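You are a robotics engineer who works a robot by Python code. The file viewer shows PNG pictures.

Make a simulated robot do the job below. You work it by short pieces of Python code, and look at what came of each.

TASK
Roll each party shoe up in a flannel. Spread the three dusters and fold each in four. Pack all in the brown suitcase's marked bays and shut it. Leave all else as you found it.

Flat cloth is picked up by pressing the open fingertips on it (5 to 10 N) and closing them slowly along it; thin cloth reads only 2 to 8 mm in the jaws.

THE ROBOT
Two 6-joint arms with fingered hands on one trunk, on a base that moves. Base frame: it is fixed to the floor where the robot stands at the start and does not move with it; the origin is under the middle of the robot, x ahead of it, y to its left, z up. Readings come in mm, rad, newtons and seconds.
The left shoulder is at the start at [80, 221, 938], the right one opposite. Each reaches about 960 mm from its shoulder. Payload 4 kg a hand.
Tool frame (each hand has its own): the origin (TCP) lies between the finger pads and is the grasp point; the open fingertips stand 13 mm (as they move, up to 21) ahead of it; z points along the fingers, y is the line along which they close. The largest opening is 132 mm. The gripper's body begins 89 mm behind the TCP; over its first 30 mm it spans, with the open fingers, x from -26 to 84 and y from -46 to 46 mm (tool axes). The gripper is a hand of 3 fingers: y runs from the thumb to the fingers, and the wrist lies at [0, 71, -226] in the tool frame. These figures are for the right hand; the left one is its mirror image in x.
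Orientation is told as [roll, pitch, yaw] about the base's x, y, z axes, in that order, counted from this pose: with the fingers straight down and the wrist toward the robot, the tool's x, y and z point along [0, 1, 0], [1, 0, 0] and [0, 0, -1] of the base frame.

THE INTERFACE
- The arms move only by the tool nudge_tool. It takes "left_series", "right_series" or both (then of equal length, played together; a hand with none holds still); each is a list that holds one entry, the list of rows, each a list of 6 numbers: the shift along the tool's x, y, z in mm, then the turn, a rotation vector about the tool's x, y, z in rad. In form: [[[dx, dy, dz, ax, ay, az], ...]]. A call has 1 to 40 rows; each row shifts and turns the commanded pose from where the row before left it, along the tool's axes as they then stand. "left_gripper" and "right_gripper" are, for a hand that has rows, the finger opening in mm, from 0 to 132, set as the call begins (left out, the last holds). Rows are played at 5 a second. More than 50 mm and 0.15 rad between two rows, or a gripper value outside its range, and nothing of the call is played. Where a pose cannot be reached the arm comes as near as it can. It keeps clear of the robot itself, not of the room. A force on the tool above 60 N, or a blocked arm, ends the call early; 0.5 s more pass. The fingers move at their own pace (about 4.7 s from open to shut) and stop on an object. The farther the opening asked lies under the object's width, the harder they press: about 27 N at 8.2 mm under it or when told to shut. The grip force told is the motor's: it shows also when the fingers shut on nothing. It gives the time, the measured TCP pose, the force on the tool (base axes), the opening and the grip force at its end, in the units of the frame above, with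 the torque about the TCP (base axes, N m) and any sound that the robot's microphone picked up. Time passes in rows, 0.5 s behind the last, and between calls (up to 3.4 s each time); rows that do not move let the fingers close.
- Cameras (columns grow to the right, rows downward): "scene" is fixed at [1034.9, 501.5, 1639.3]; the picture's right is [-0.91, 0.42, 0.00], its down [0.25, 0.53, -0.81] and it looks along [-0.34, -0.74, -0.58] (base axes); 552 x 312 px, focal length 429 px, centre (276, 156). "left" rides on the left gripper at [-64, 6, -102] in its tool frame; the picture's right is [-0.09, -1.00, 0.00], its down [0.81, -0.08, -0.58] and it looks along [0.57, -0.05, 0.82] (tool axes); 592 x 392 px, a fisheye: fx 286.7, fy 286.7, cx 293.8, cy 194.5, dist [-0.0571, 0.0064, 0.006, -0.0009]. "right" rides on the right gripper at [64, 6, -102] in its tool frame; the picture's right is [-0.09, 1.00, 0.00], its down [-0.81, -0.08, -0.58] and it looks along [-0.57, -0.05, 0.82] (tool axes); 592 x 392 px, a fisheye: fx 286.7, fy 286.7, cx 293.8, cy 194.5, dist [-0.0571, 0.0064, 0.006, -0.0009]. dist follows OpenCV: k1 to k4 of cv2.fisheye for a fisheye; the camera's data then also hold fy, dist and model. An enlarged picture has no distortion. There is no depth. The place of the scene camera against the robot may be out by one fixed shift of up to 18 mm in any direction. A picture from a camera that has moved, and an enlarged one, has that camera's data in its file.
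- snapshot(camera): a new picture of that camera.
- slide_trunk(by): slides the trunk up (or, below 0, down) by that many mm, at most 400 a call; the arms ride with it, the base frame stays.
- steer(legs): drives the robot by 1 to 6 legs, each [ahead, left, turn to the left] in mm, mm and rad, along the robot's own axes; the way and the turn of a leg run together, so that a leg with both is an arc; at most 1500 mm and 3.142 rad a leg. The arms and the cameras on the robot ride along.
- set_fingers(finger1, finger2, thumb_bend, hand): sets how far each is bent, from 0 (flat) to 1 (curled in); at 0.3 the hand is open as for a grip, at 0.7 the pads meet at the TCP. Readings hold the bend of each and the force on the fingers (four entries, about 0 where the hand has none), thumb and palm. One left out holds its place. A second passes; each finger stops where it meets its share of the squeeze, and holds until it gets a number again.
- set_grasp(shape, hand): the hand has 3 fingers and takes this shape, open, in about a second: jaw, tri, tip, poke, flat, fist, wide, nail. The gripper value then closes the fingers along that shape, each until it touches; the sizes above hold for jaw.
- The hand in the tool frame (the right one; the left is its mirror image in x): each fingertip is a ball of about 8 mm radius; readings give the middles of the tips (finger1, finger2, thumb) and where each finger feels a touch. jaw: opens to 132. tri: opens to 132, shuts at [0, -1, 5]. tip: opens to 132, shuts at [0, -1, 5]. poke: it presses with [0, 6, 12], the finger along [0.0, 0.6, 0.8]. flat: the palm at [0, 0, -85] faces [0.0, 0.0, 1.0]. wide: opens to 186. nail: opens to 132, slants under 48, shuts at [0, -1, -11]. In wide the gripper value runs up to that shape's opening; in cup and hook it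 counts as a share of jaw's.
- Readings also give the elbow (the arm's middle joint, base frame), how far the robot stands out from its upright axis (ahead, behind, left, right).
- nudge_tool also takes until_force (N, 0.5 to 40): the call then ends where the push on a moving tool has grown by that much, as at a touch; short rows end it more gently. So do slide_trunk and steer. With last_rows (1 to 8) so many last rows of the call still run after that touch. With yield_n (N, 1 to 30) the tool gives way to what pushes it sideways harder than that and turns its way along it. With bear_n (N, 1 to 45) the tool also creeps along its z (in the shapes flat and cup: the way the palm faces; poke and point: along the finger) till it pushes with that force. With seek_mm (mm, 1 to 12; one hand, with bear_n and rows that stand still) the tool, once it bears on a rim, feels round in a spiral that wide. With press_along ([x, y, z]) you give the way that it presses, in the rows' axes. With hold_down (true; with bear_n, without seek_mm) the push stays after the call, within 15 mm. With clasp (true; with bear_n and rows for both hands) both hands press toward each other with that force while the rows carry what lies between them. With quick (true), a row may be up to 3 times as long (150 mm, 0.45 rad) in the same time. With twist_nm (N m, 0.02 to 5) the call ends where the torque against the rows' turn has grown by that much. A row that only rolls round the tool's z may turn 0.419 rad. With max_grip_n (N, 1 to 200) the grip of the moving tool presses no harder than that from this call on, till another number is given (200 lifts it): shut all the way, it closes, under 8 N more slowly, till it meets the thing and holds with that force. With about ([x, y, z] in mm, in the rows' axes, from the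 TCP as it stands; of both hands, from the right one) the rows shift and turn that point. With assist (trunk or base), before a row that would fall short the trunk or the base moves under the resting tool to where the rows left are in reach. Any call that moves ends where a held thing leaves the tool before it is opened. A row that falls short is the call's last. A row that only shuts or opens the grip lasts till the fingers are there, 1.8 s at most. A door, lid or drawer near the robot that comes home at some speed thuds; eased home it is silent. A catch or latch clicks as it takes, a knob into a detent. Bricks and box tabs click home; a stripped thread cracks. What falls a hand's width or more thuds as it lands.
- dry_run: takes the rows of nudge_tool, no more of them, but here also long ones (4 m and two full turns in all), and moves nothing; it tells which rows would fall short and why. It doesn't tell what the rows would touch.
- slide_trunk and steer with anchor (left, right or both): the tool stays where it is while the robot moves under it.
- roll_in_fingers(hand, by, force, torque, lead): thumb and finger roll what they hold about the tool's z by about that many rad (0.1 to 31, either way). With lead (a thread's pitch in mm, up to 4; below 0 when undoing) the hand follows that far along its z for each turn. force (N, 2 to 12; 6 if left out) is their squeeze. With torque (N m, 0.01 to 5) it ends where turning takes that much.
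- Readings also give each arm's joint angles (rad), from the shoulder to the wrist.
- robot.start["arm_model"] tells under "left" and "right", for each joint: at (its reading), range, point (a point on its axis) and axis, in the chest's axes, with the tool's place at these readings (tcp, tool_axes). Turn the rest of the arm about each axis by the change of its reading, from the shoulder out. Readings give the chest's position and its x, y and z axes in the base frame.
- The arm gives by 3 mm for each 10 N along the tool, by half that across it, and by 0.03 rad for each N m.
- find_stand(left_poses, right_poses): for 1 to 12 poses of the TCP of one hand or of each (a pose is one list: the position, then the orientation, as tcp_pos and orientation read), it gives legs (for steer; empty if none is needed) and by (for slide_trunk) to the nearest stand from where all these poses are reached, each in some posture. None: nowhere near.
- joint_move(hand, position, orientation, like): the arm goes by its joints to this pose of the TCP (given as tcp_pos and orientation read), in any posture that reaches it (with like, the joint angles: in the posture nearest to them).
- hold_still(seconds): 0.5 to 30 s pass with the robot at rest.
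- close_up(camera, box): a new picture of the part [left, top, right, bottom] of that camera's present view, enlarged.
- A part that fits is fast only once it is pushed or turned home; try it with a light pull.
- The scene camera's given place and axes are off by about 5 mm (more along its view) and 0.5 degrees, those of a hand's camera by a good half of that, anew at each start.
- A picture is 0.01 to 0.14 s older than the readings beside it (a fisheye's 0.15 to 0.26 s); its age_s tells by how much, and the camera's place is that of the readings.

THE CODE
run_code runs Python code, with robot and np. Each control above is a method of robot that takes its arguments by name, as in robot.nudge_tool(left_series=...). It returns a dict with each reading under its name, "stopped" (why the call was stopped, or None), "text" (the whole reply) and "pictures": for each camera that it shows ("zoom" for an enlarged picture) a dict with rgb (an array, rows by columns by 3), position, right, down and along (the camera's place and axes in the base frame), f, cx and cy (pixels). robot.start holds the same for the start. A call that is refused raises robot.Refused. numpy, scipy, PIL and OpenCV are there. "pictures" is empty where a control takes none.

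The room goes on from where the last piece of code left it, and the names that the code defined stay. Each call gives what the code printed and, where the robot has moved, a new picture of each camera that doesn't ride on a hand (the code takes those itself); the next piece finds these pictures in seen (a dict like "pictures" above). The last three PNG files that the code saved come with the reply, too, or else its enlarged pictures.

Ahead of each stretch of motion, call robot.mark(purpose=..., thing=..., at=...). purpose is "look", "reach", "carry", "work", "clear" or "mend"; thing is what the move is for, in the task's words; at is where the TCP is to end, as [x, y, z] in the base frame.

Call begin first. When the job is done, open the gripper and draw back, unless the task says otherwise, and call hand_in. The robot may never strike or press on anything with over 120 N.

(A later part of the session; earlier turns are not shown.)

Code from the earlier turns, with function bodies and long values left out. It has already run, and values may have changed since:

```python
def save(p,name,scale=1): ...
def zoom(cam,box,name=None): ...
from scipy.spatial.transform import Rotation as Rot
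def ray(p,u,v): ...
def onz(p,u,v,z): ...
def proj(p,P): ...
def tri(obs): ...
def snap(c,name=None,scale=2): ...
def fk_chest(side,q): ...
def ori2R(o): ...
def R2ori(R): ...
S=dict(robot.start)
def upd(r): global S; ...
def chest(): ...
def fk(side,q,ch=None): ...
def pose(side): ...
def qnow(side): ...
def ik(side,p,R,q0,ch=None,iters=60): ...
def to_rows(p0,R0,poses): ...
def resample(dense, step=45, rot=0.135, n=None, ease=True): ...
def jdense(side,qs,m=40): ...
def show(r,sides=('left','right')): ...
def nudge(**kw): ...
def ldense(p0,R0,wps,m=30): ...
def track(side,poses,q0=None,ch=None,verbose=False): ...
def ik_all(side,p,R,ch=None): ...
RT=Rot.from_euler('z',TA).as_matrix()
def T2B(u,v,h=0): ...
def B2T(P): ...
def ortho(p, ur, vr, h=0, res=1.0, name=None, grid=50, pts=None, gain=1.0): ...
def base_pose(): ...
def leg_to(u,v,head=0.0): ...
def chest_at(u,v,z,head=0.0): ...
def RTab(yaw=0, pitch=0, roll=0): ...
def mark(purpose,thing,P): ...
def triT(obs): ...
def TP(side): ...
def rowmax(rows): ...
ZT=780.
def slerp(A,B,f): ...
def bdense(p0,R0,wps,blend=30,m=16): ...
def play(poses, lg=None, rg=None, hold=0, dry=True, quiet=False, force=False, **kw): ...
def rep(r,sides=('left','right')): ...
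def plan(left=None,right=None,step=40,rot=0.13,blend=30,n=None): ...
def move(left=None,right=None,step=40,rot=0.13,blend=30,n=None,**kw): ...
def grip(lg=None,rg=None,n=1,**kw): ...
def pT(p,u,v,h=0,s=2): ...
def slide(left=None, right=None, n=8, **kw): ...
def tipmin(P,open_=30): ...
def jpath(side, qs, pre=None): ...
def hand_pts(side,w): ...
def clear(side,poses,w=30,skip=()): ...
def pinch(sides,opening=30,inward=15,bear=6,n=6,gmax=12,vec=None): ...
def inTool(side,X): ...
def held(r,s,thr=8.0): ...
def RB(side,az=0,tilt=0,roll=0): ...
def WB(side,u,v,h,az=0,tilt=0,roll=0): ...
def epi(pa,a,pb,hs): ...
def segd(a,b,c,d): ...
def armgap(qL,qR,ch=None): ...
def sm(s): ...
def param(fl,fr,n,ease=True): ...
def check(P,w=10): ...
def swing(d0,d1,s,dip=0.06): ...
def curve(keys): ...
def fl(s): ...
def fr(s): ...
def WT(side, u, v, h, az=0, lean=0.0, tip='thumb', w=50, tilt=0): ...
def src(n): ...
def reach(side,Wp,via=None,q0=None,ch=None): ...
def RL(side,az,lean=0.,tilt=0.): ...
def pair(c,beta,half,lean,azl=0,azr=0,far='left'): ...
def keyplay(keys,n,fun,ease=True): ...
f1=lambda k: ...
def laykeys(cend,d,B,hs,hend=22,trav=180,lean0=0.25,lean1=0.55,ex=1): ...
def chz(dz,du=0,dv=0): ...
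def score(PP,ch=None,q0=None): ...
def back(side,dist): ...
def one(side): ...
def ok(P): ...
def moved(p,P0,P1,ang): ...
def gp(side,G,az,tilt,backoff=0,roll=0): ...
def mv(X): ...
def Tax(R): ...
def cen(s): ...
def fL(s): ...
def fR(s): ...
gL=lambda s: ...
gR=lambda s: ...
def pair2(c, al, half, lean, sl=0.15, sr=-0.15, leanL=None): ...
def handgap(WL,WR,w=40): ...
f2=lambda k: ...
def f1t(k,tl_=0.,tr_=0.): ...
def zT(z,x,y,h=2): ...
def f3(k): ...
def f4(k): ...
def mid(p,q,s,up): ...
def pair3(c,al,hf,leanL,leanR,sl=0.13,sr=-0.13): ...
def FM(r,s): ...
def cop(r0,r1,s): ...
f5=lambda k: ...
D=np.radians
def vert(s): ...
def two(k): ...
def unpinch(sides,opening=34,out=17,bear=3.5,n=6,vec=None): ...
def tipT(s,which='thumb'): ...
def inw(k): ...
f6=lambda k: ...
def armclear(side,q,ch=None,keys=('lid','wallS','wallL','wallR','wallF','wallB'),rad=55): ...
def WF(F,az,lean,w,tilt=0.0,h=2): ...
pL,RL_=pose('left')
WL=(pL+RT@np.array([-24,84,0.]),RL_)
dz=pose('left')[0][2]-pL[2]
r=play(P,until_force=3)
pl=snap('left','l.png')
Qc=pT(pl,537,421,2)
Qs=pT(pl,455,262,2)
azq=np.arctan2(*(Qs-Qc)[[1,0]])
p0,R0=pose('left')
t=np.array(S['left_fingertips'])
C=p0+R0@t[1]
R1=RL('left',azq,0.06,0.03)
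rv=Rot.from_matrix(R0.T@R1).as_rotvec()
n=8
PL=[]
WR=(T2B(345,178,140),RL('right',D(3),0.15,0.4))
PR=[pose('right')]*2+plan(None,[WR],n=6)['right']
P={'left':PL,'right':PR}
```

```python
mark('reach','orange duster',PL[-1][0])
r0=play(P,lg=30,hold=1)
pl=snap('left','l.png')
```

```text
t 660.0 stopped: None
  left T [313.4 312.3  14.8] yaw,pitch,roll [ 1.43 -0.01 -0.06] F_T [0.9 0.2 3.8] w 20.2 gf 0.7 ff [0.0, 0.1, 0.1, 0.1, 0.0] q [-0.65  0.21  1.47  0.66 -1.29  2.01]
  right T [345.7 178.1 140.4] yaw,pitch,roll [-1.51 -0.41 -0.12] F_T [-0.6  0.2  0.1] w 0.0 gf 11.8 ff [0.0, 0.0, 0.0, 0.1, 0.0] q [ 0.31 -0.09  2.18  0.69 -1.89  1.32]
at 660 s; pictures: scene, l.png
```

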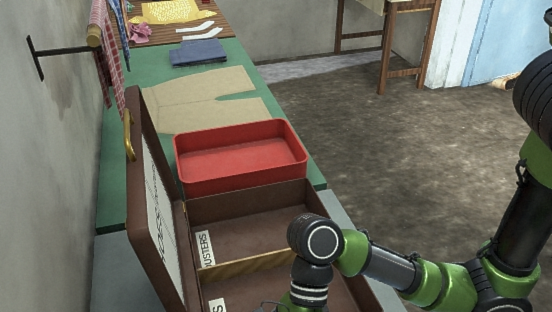

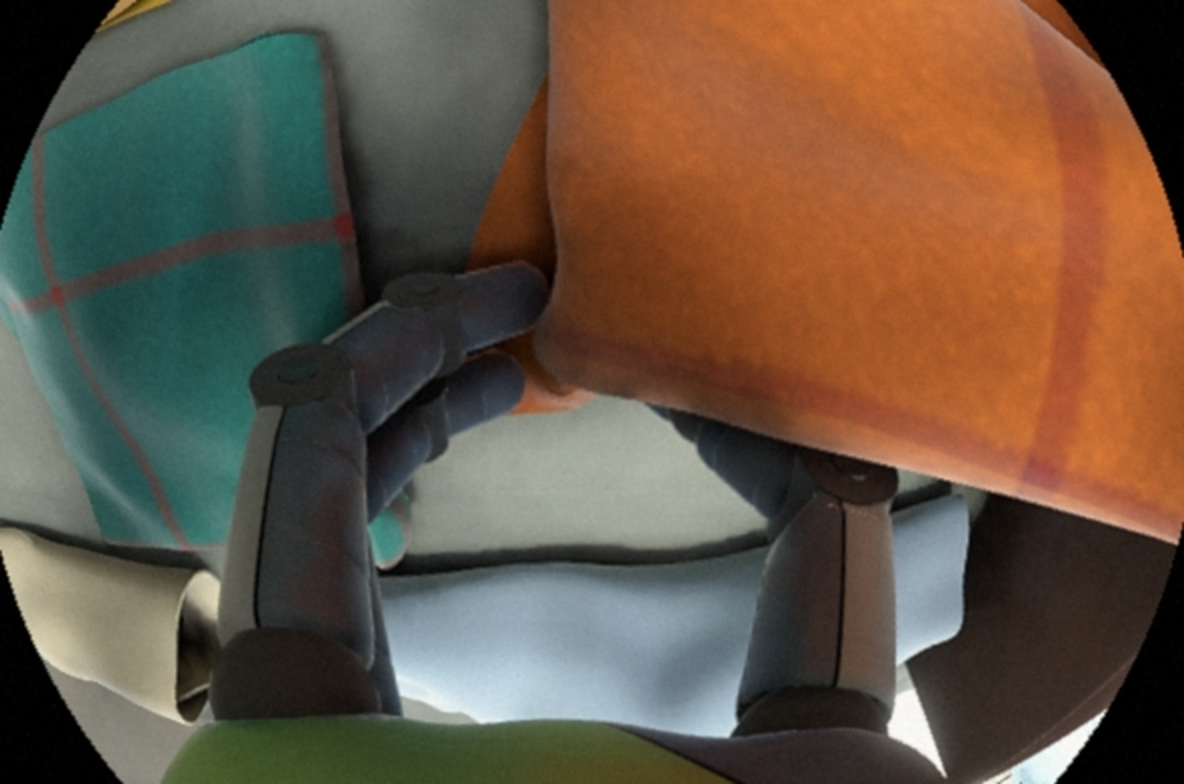

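```python
z1=zoom('left',[230,120,370,240],'z1.png'); pr=snap('right','r.png'); print(S['left_fingertips'],S.get('left_touch'))
```

```text
[[-11.7, 15.0, 3.9], [11.4, 19.5, 4.5], [-0.4, -16.7, 4.4]] [None, [16.1, 11.2, 14.1], None]
at 660 s; pictures: z1.png, r.png
```

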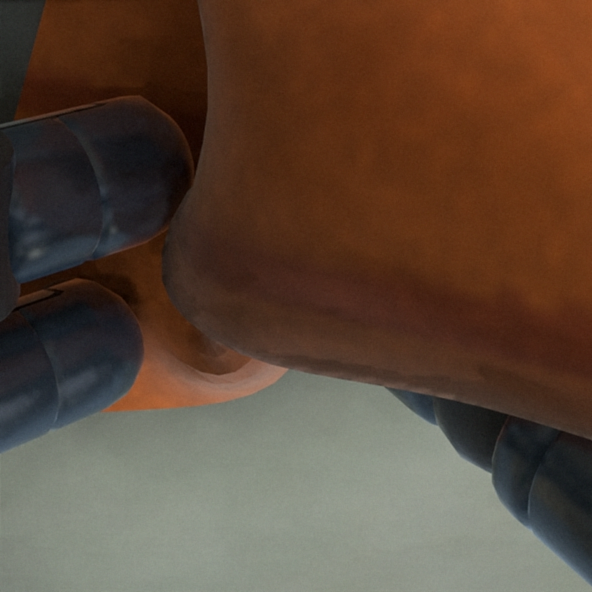

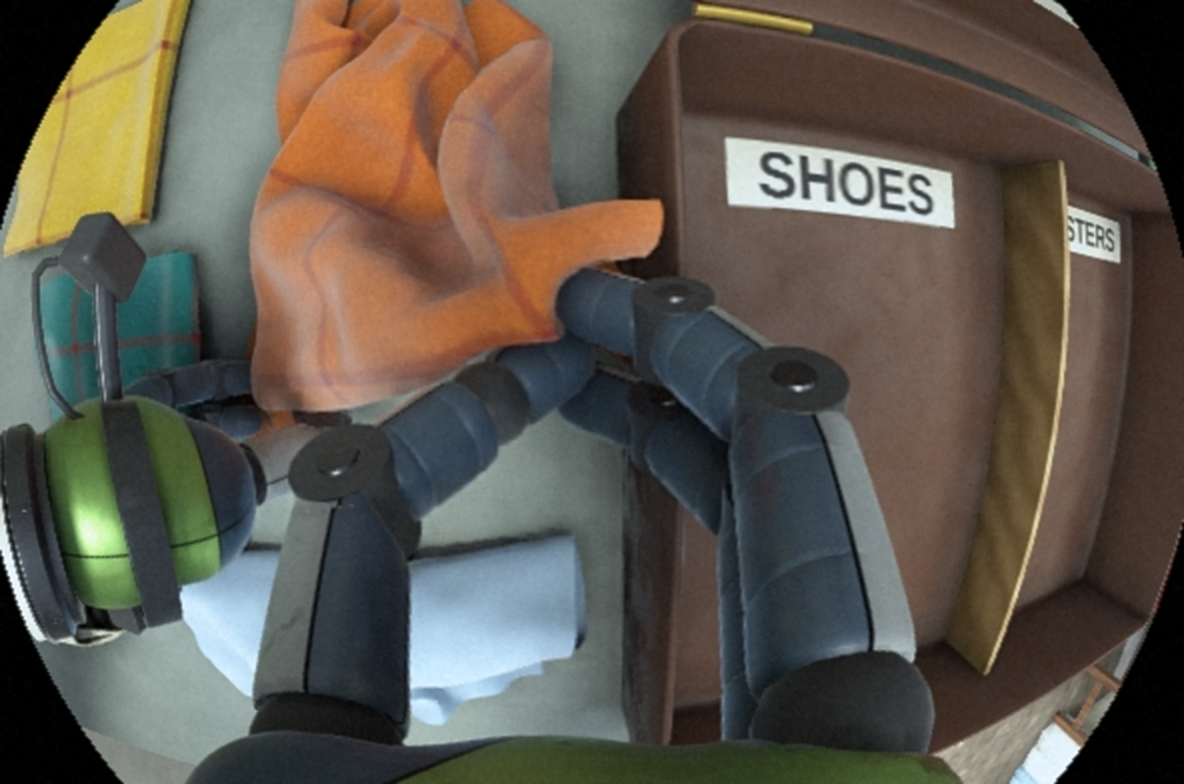

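```python
mark('work','orange duster',pose('left')[0])
r=grip(lg=0,n=7,bear_n=5,max_grip_n=12); print(r['left_fingertips'],held(r,'left'))
pl=snap('left','l.png')
```

```text
t 662.1 stopped: None
  left T [313.7 312.   12.5] yaw,pitch,roll [ 1.43 -0.01 -0.06] F_T [0.9 1.4 5. ] w 9.0 gf 11.9 ff [0.0, 0.0, 0.0, 0.1, 0.0] q [-0.65  0.21  1.46  0.66 -1.29  2.  ]
  > left_mean force: [1.07, 1.12, 3.84]
  > right_mean force: [-0.63, 0.04, 0.09]
[[-11.7, 6.9, 3.0], [12.5, 10.7, 1.5], [-0.1, -5.7, 1.4]] True
at 662 s; pictures: scene, l.png
```

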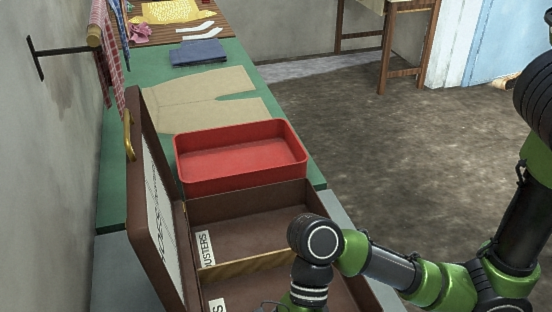

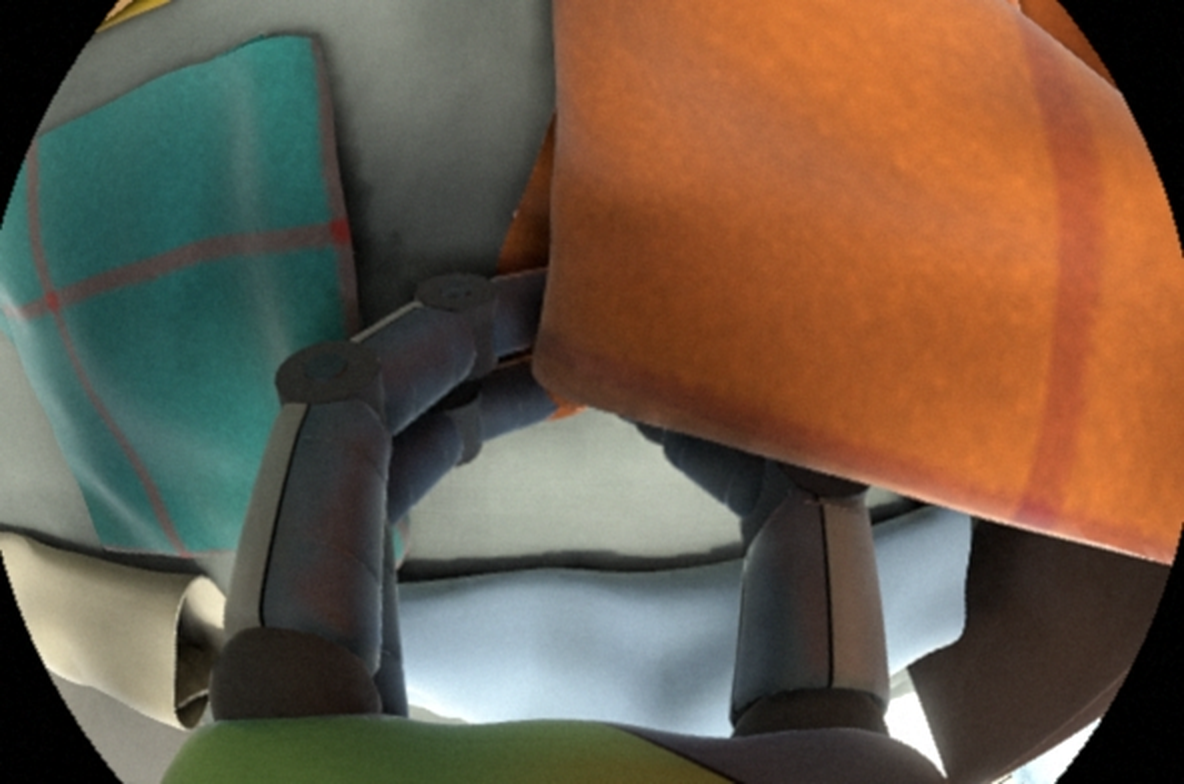

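```python
pL,RL_=pose('left')
WL=(T2B(318,345,75),RL('left',D(-5),0.06,0.12))
P=plan([(pL+[0,0,18],RL_),WL],None,step=12,blend=6); check(P,5)
print([round(np.linalg.norm(a[0]-pose('right')[0])) for a in P['left']],[handgap(a,pose('right'),5) for a in P['left']])
r=play(P,lg=0); print(r['left_fingertips'],held(r,'left'))
pl=snap('left','l.png'); pr=snap('right','r.png')
```

```text
left ik 0.1 end q [-0.61  0.12  1.74  0.6  -1.37  2.08] {} rowmax [10.452  0.022]
every row is in reach
[184, 178, 176, 176, 177, 178, 180, 181] [np.float64(36.7), np.float64(32.2), np.float64(33.7), np.float64(38.3), np.float64(44.1), np.float64(50.6), np.float64(55.8), np.float64(57.1)]
t 664.4 stopped: None
  left T [317.6 345.7  72.7] yaw,pitch,roll [ 1.48 -0.12 -0.07] F_T [ 1.5  0.5 -2.5] w 6.3 gf 4.9 ff [0.0, 0.0, 0.0, 0.1, 0.1] q [-0.62  0.11  1.75  0.59 -1.37  2.09]
[[-12.3, 7.0, 3.6], [11.5, 11.5, 4.3], [0.4, -6.1, 2.0]] False
at 665 s; pictures: scene, l.png, r.png
```

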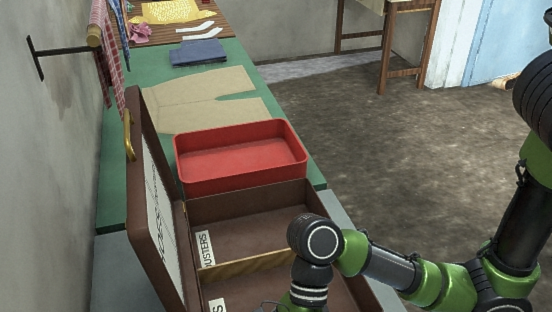

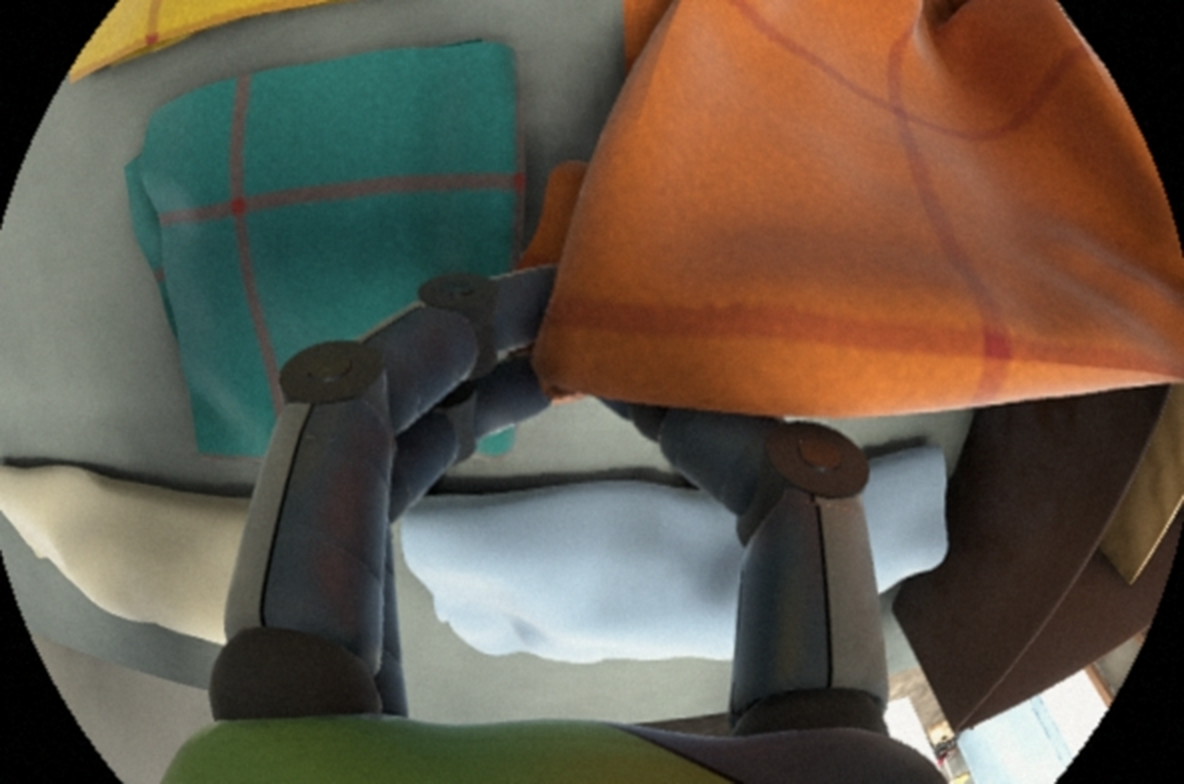

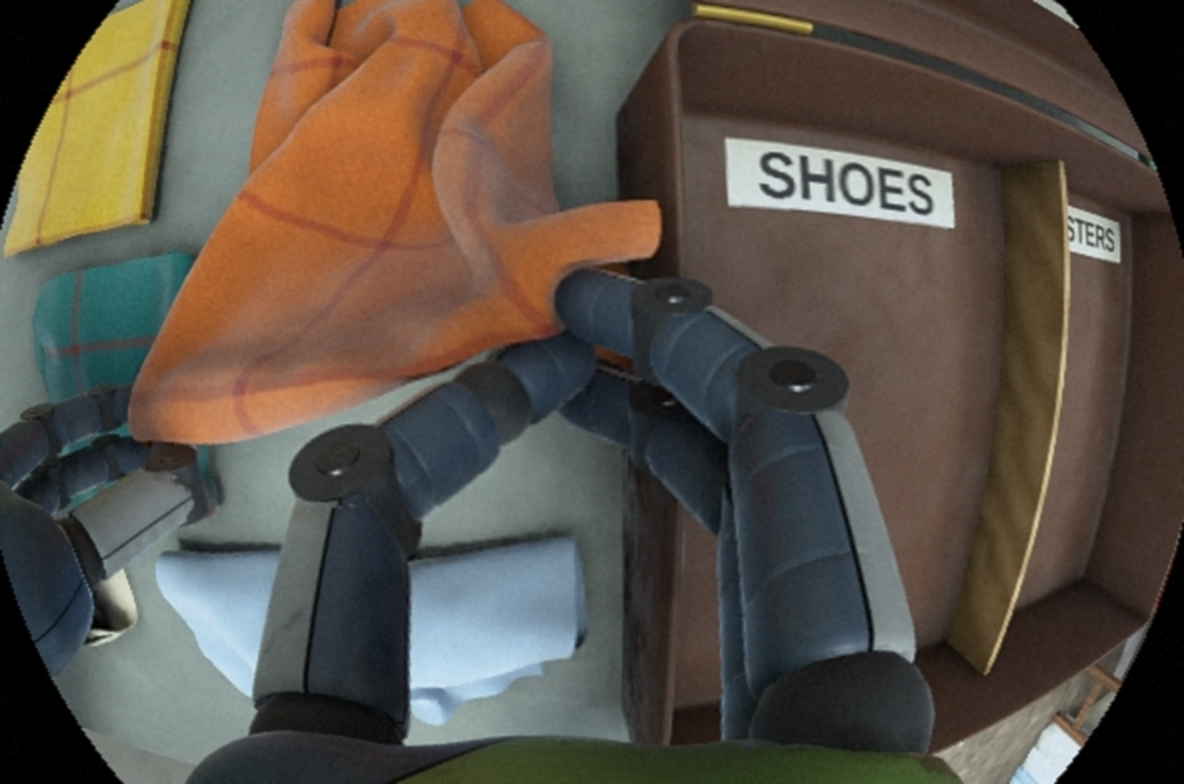

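```python
r=grip(lg=0,n=4,max_grip_n=14); print(r['left_fingertips'],held(r,'left'))
z1=zoom('left',[220,110,380,250],'z1.png')
```

```text
t 669.6 stopped: None
  left T [317.6 345.3  73. ] yaw,pitch,roll [ 1.48 -0.11 -0.07] F_T [ 1.6  0.7 -2.7] w 4.8 gf 6.5 ff [0.0, 0.1, 0.1, 0.1, 0.0] q [-0.62  0.11  1.75  0.59 -1.37  2.09]
  > left_mean force: [1.66, 0.22, -2.61]
  > right_mean force: [-0.59, -0.03, 0.23]
[[-12.3, 7.0, 3.6], [12.2, 10.5, 4.8], [0.4, -6.1, 2.0]] False
at 670 s; pictures: scene, z1.png
```

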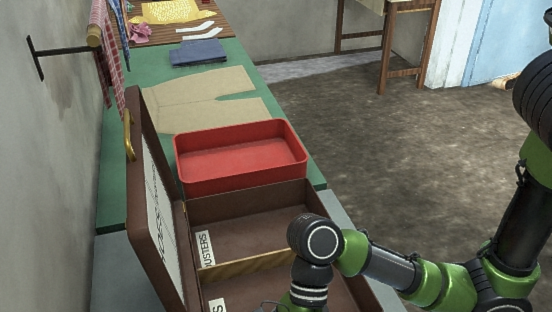

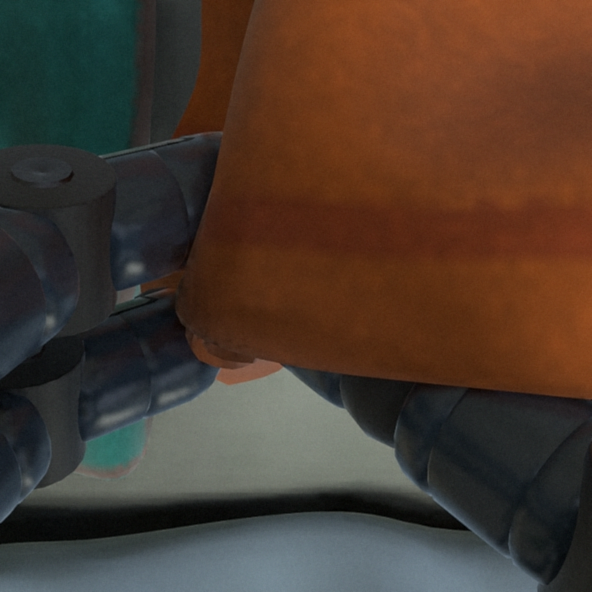

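```python
hw=96
W=two((375,272,200,0.42,0))
P=plan([W['left']],[W['right']],step=18); check(P,5)
print([round(np.linalg.norm(a[0]-b[0])) for a,b in zip(P['left'],P['right'])])
mark('work','orange duster',W['left'][0]+[0,0,120])
r=play(P)
r=upd(robot.slide_trunk(by=120)); rep(r)
pl=snap('left','l.png'); pr=snap('right','r.png')
```

```text
left ik 0.1 end q [-0.62  0.18  2.01  0.35 -1.47  2.13] {} rowmax [17.65  0.04]
right ik 0.0 end q [ 0.37  0.05  2.17  0.88 -1.96  1.51] {} rowmax [8.305 0.02 ]
armgap 182.0
every row is in reach
[182, 182, 182, 183, 184, 186, 188, 191, 192]
t 676.6 stopped: None
  left T [374.6 368.9 199.9] yaw,pitch,roll [ 1.57 -0.42  0.  ] F_T [ 0.8 -0.8 -2.6] w 2.4 gf 6.6 ff [0.0, 0.0, 0.0, 0.1, 0.1] q [-0.62  0.17  2.03  0.35 -1.47  2.13]
  right T [374.3 175.5 199.4] yaw,pitch,roll [-1.57 -0.42 -0.  ] F_T [-0.5  1.   0.1] w 0.0 gf 12.6 ff [0.0, 0.0, 0.0, 0.1, 0.0] q [ 0.37  0.04  2.19  0.88 -1.96  1.52]
t 678.7 stopped: None
  left T [375.4 368.8 318.7] yaw,pitch,roll [ 1.57 -0.42  0.  ] F_T [ 0.9 -0.7 -1.8] w 2.4 gf 6.3 ff [0.0, 0.1, 0.0, 0.1, 0.0] q [-0.62  0.17  2.02  0.35 -1.47  2.13]
  right T [375.2 175.6 319.5] yaw,pitch,roll [-1.57 -0.42 -0.  ] F_T [-0.8  0.3 -0.6] w 0.0 gf 12.0 ff [0.0, 0.0, 0.1, 0.1, 0.0] q [ 0.37  0.05  2.18  0.88 -1.96  1.52]
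at 680 s; pictures: scene, l.png, r.png
```

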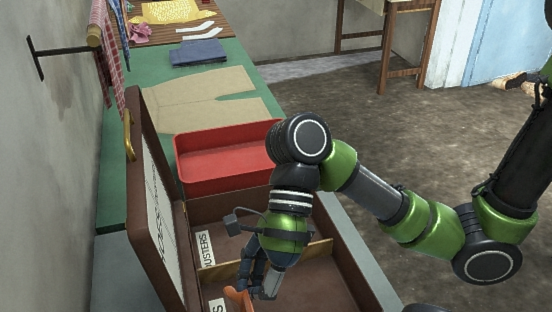

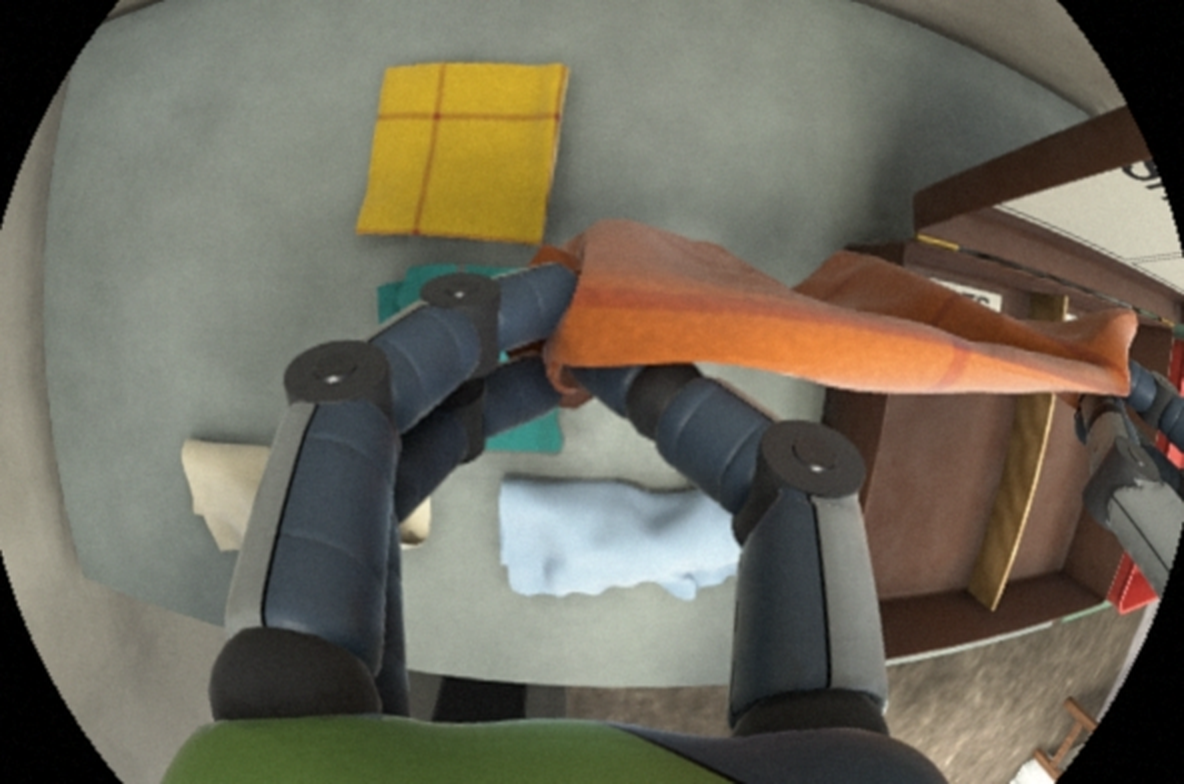

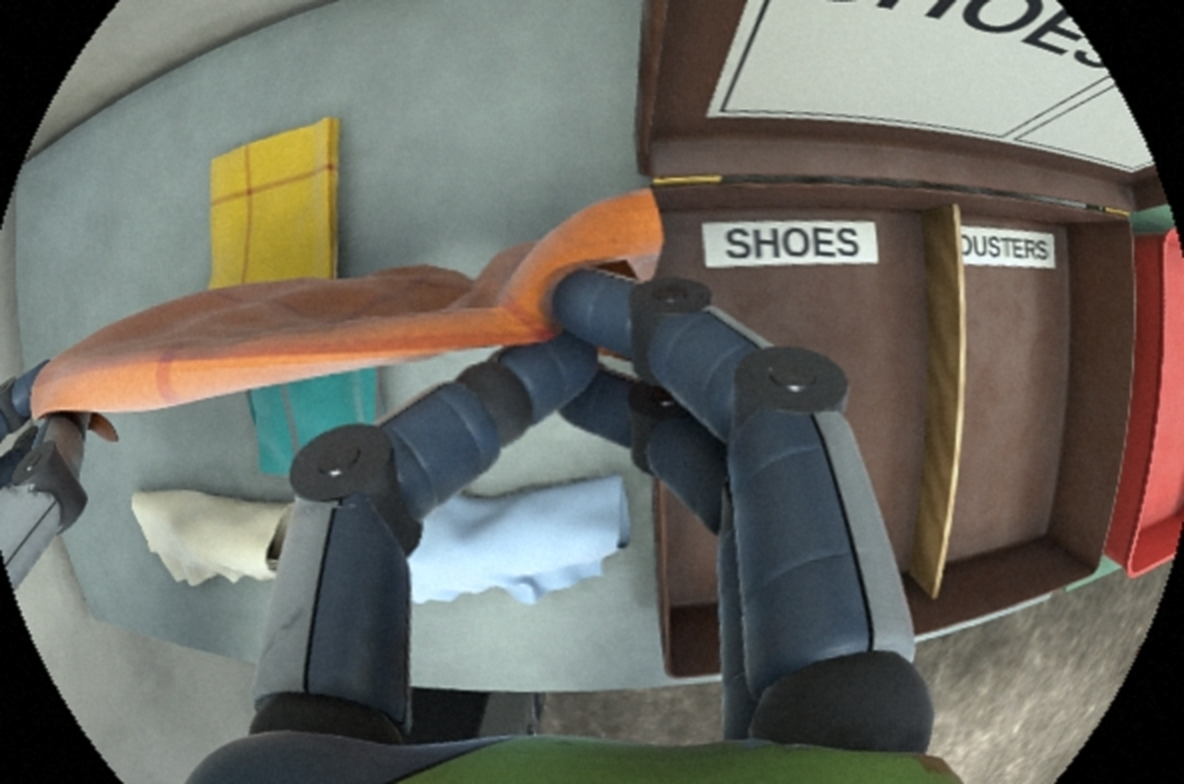

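```python
hw=97
mark('carry','orange duster',T2B(590,705+hw,290))
r=upd(robot.steer(legs=[leg_to(-122,600)])); print(B2T(chest()[0]),TP('left'),TP('right'))
c=(TP('left')+TP('right'))/2
k1=[(c[0],c[1],c[2],0.42,0),(470,600,318,0.42,0),(560,690,305,0.42,0),(592,705,288,0.42,0)]
P1=keyplay(k1,15,two); check(P1,5)
r=play(P1,hold=3)
pl=snap('left','l.png'); pr=snap('right','r.png')
```

```text
[-121.638  593.505  719.4  ] [375.8 511.7 319.2] [375.7 318.3 318.5]
left ik 0.0 end q [ 0.11  0.5   1.42  0.74 -1.59  1.46] {} rowmax [30.964  0.004]
right ik 0.0 end q [-0.29  0.56  1.33  0.57 -1.33  1.73] {} rowmax [30.964  0.007]
armgap 194.0
every row is in reach
t 686.2 stopped: None
  left T [592.2 806.3 286.8] yaw,pitch,roll [ 1.58 -0.42  0.  ] F_T [ 0.9 -0.6 -1.9] w 2.4 gf 6.8 ff [0.1, 0.1, 0.1, 0.0, 0.0] q [ 0.1   0.49  1.45  0.73 -1.59  1.47]
  right T [592.3 612.5 287.8] yaw,pitch,roll [-1.57 -0.42 -0.01] F_T [-0.4  0.7 -0.1] w 0.0 gf 12.1 ff [0.0, 0.0, 0.1, 0.1, 0.1] q [-0.29  0.55  1.35  0.56 -1.34  1.74]
  > left_mean force: [0.83, -1.5, -1.91]
  > right_mean force: [-0.28, 0.87, -0.17]
at 687 s; pictures: scene, l.png, r.png
```

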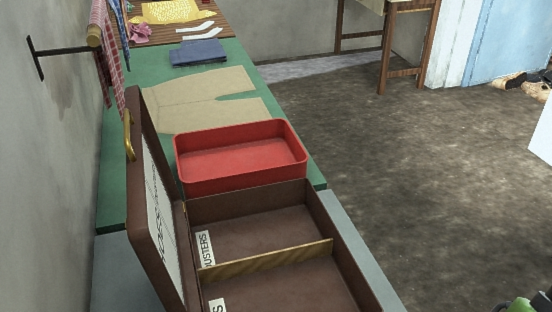

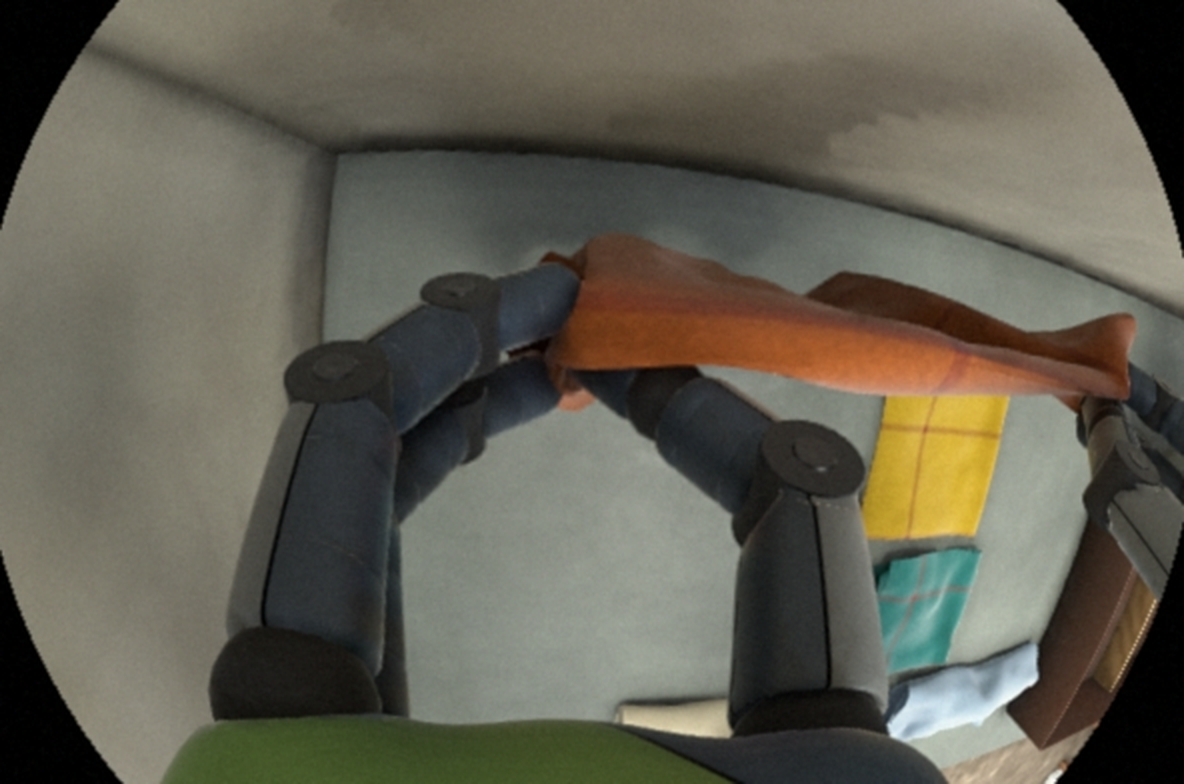

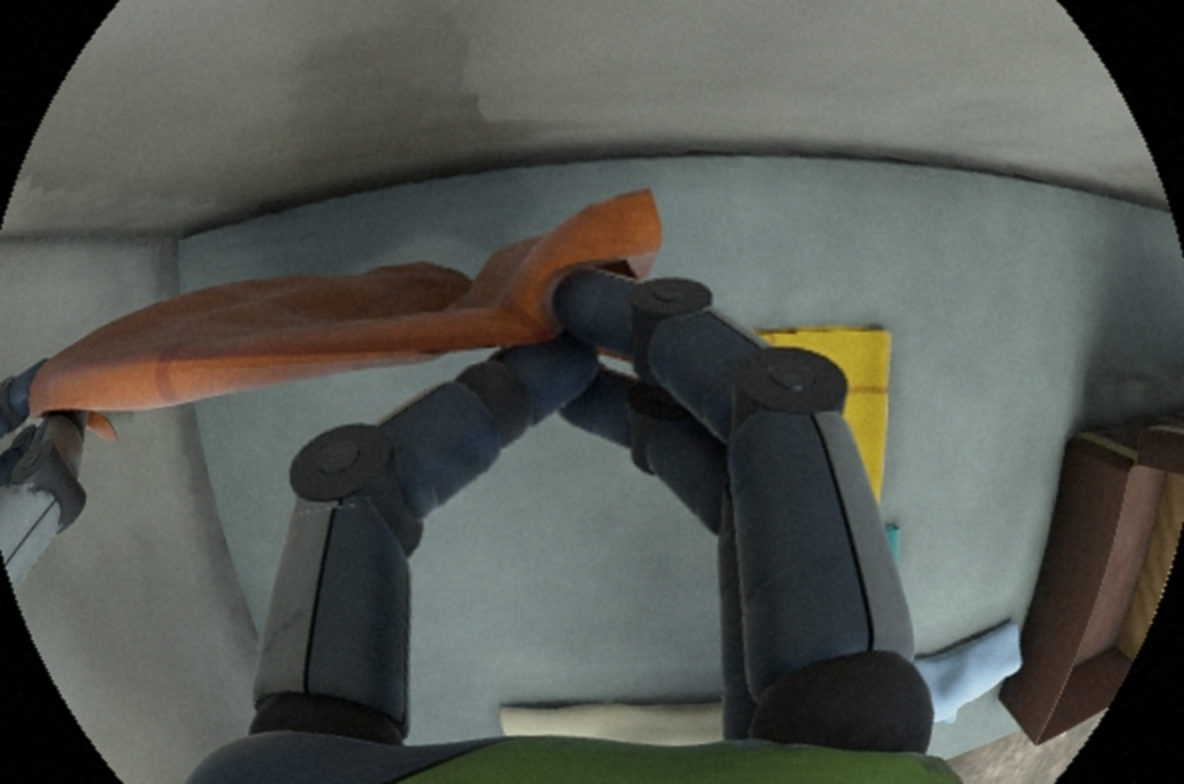

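```python
k2=[(592,709,288,0.42,0),(566,709,268,0.38,0),(514,709,226,0.3,0),(432,709,150,0.17,0),(355,709,72,0.08,0),(300,709,26,0.05,0)]
P=keyplay(k2,19,two); check(P,5)
mark('work','orange duster',P['left'][-1][0])
r=play(P)
pl=snap('left','l.png'); pr=snap('right','r.png')
```

```text
left ik 0.1 end q [ 0.16 -0.09  1.5   0.7  -1.52  1.31] {} rowmax [25.829  0.031]
right ik 0.1 end q [-0.45 -0.    1.41  0.67 -1.12  1.79] {} rowmax [25.829  0.031]
armgap 194.0
every row is in reach
t 693.1 stopped: None
  left T [299.4 805.   27. ] yaw,pitch,roll [ 1.56 -0.05 -0.01] F_T [ 2.   0.  -1.1] w 2.4 gf 6.7 ff [0.0, 0.0, 0.1, 0.0, 0.0] q [ 0.17 -0.09  1.51  0.7  -1.52  1.31]
  right T [299.8 614.1  26.1] yaw,pitch,roll [-1.58 -0.05  0.01] F_T [0.1 0.5 0.7] w 0.0 gf 11.9 ff [0.0, 0.0, 0.1, 0.1, 0.0] q [-0.46 -0.    1.41  0.68 -1.11  1.79]
at 693 s; pictures: scene, l.png, r.png
```

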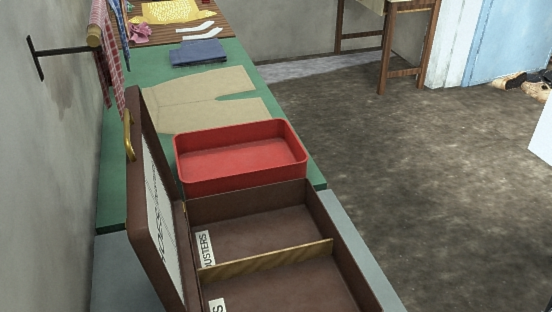

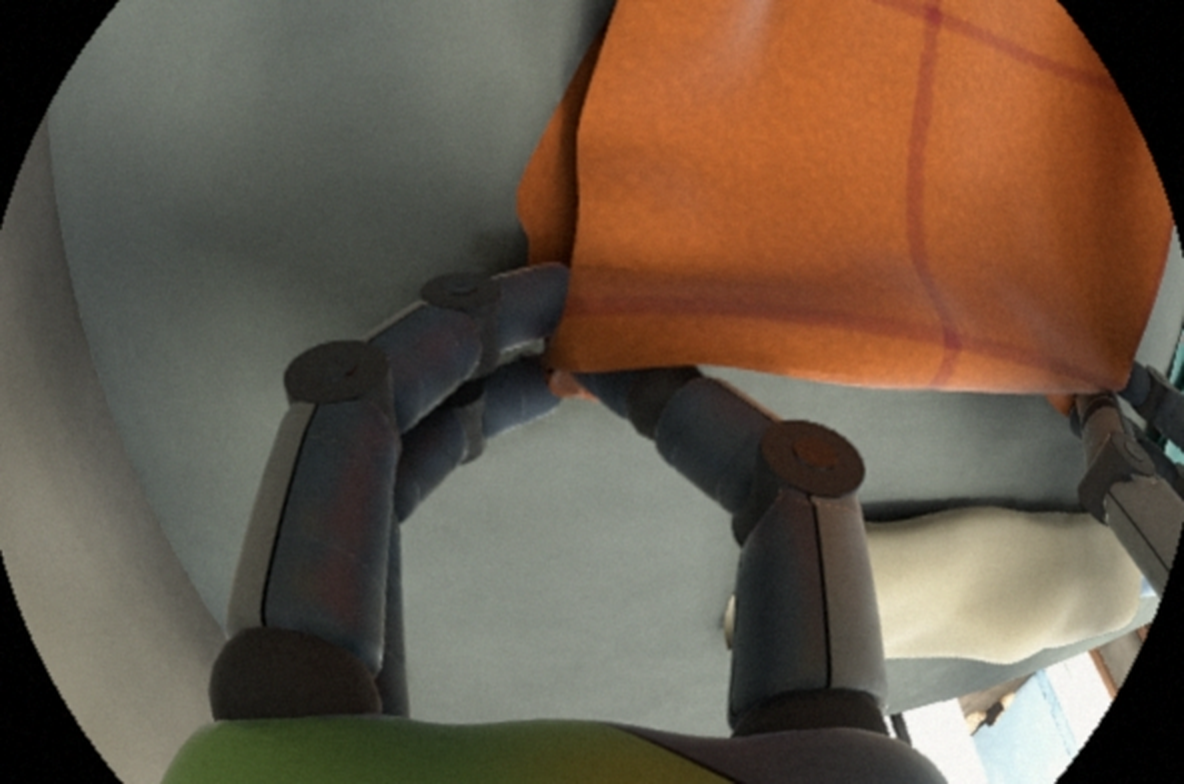

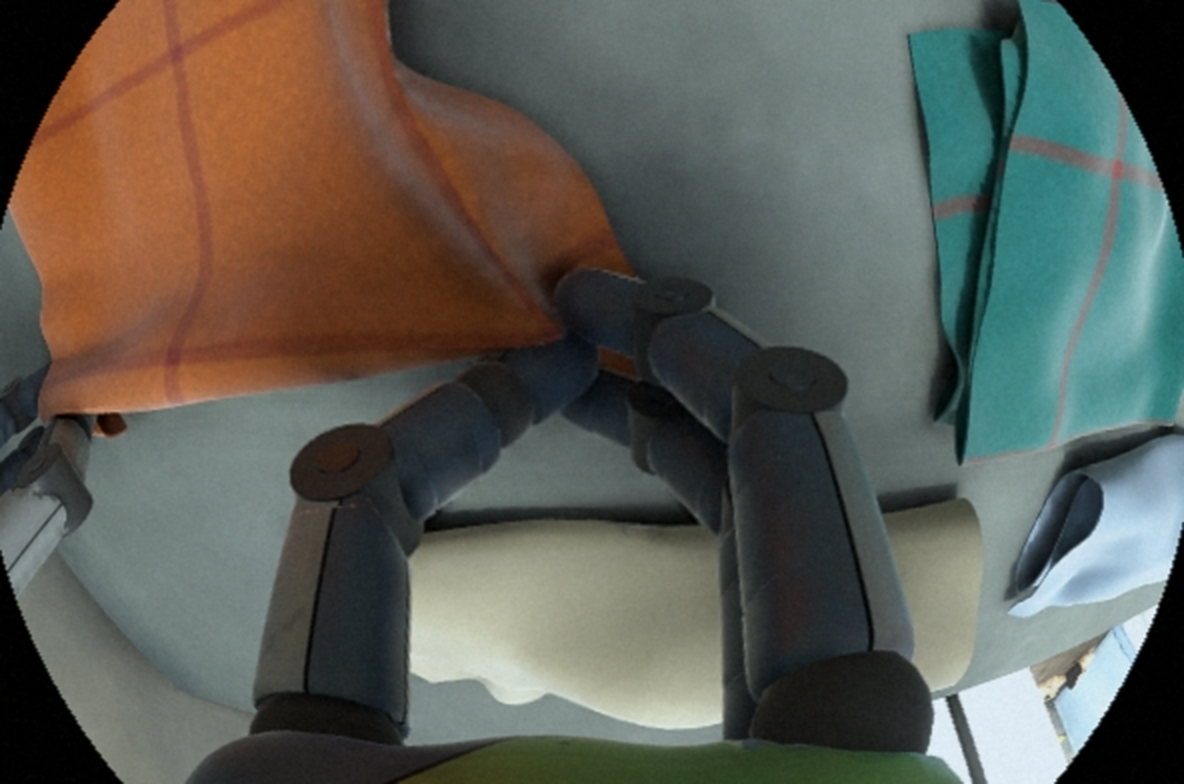

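```python
pL,RL_=pose('left'); pR,RR_=pose('right')
WL=(T2B(505,760,140),RL('left',0,0,0.25)); WR=(T2B(320,660,135),RL('right',0,0,0.4))
kl=[(T2B(268,815,30),RL_),(T2B(275,815,75),RL_),WL]; kr=[(T2B(272,604,34),RR_),(T2B(275,606,80),RR_),WR]
P=plan(kl,kr,step=26,blend=14)
P={'left':[(pL+RT@np.array([0,4*i,-1.*i]),RL_) for i in (1,2,3)]+P['left'],'right':[(pR+RT@np.array([0,-4*i,-1.*i]),RR_) for i in (1,2,3)]+P['right']}
check(P,30); print(min(handgap(a,b,30) for a,b in zip(P['left'],P['right'])))
for a,b in zip(P['left'],P['right']): print(B2T(a[0]).round(),B2T(b[0]).round())
```

```text
left ik 0.1 end q [ 0.02  0.31  1.33  0.71 -1.44  1.44] {} rowmax [24.246  0.02 ]
right ik 0.1 end q [-0.65 -0.09  1.77  0.41 -1.    1.97] {} rowmax [12.322  0.048]
armgap 193.0
every row is in reach
64.5
[299. 809.  26.] [300. 610.  25.]
[299. 813.  25.] [300. 606.  24.]
[299. 817.  24.] [300. 602.  23.]
[288. 809.  28.] [294. 612.  28.]
[270. 815.  39.] [283. 608.  31.]
[273. 815.  63.] [274. 605.  39.]
[289. 812.  79.] [273. 605.  51.]
[312. 806.  85.] [274. 605.  63.]
[334. 801.  92.] [275. 607.  75.]
[357. 795.  98.] [280. 612.  85.]
[380. 790. 105.] [286. 619.  93.]
[403. 784. 111.] [292. 626. 101.]
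[425. 779. 118.] [298. 634. 108.]
[448. 774. 124.] [304. 641. 116.]
[471. 768. 130.] [311. 649. 124.]
[494. 763. 137.] [317. 656. 131.]
[505. 760. 140.] [320. 660. 135.]
at 693 s; pictures: scene
```

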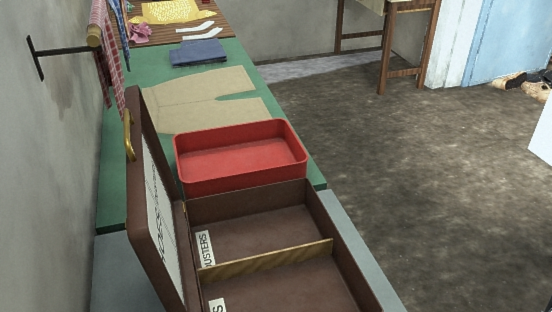

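```python
PL=[(pL+RT@np.array([0,4*i,-1.*i]),RL_) for i in (1,2,3)]+[(T2B(u,817,h),RL_) for u,h in ((291,24),(280,25),(269,27),(263,34),(262,48))]
PR=[(pR+RT@np.array([0,-4*i,-1.*i]),RR_) for i in (1,2,3)]+[(T2B(u,602,h),RR_) for u,h in ((294,23),(285,25),(276,29),(272,37),(271,50))]
mark('clear','orange duster',PL[-1][0])
r=play({'left':PL,'right':PR},lg=30,rg=30)
pl=snap('left','l.png'); pr=snap('right','r.png')
```

```text
t 696.0 stopped: None
  left T [262.  816.7  47.5] yaw,pitch,roll [ 1.56 -0.05 -0.01] F_T [ 1.4  0.3 -1.5] w 30.6 gf 0.1 ff [0.0, 0.0, 0.0, 0.0, 0.0] q [ 0.22 -0.19  1.67  0.69 -1.61  1.3 ]
  right T [271.6 601.9  49.4] yaw,pitch,roll [-1.58 -0.05 -0.  ] F_T [-0.4 -0.1  0.1] w 29.1 gf 0.1 ff [0.0, 0.1, 0.0, 0.1, 0.0] q [-0.46 -0.1   1.58  0.65 -1.17  1.86]
at 696 s; pictures: scene, l.png, r.png
```

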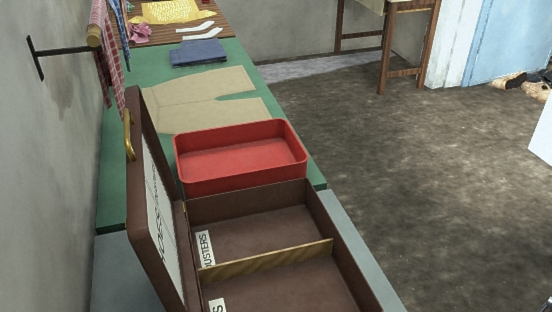

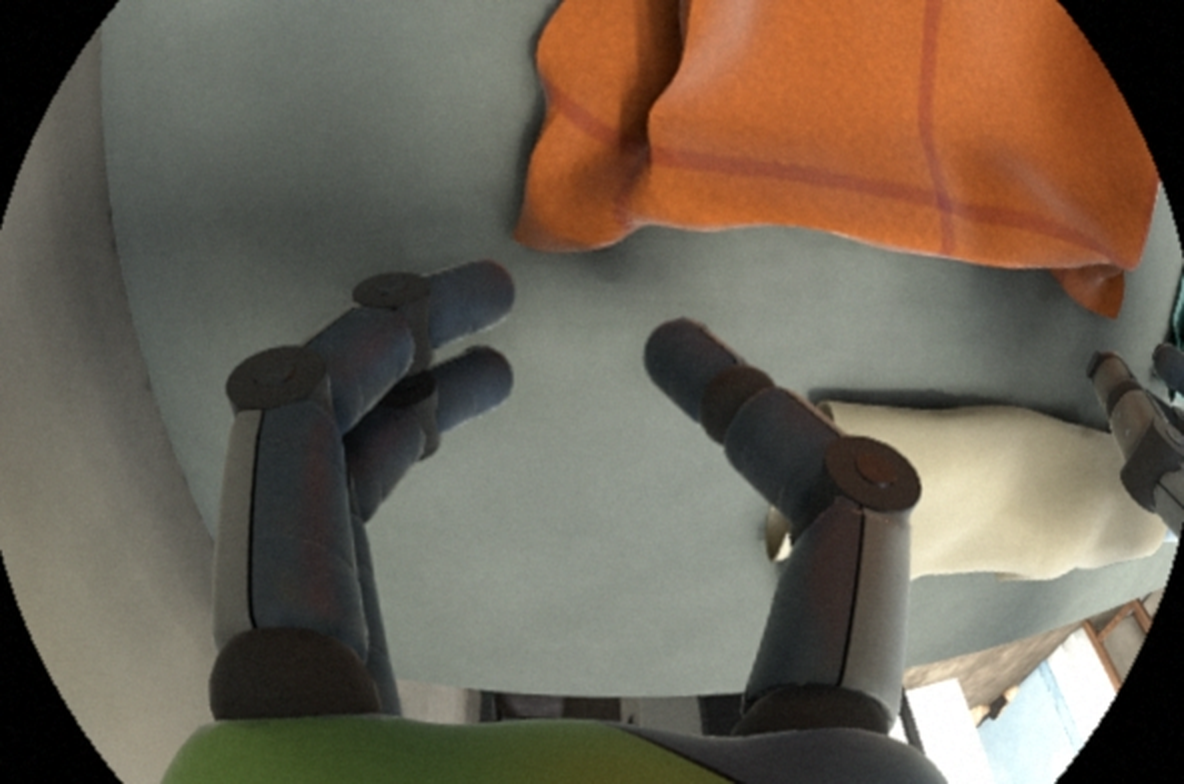

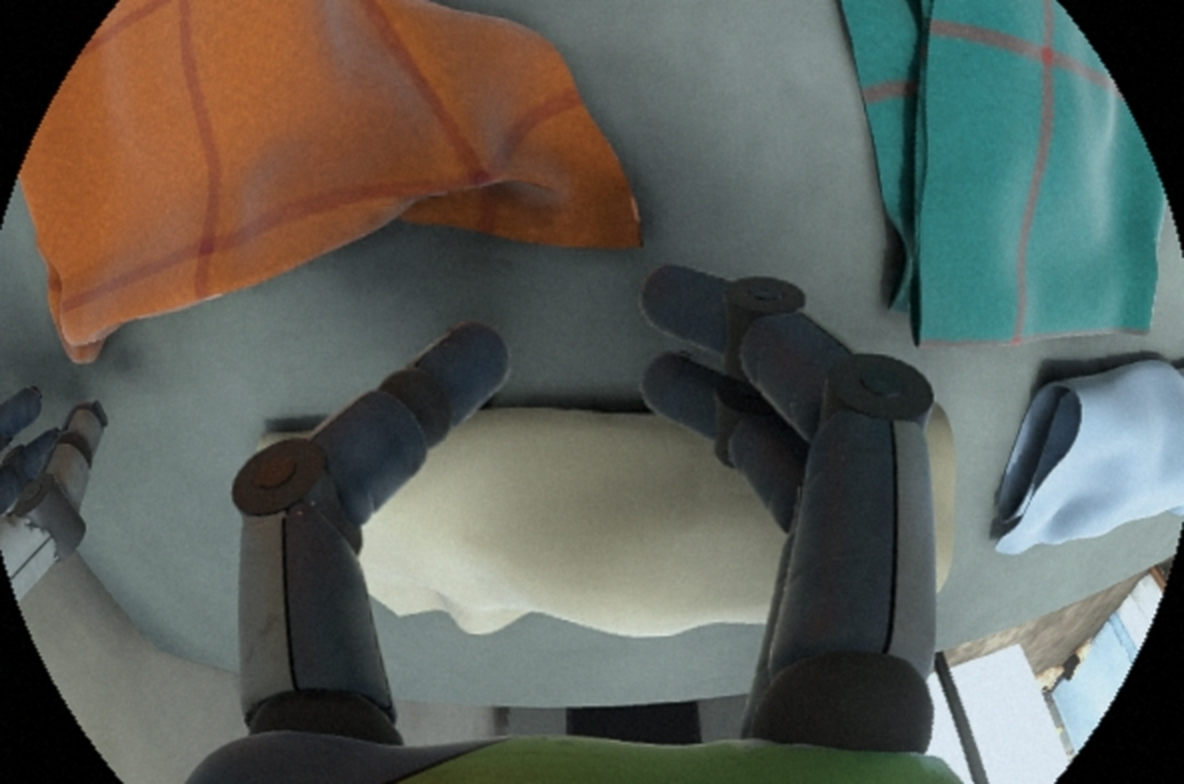

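```python
WL=(T2B(345,800,130),RL('left',0,-0.05,0.6)); WR=(T2B(345,612,130),RL('right',0,0.05,0.6))
mark('look','orange duster',WL[0])
r=move([WL],[WR],step=25,rot=0.12)
pl=snap('left','l.png'); pr=snap('right','r.png')
ortho(pl,(250,640),(540,900),h=4,res=0.5,name='o1.png',gain=1.2);
```

```text
t 698.4 stopped: None
  left T [344.3 801.2 129.9] yaw,pitch,roll [ 1.58 -0.6   0.06] F_T [ 0.6 -0.6 -1.9] w 30.6 gf 0.0 ff [0.1, 0.0, 0.0, 0.1, 0.0] q [ 0.15 -0.32  1.91  0.78 -1.23  1.05]
  right T [344.6 612.1 130.6] yaw,pitch,roll [-1.57 -0.6  -0.04] F_T [-0.5 -0.1 -0.5] w 29.1 gf 0.1 ff [0.0, 0.0, 0.0, 0.0, 0.1] q [-0.58 -0.19  1.8   0.39 -0.84  1.77]
at 698 s; pictures: scene, l.png, r.png, o1.png
```

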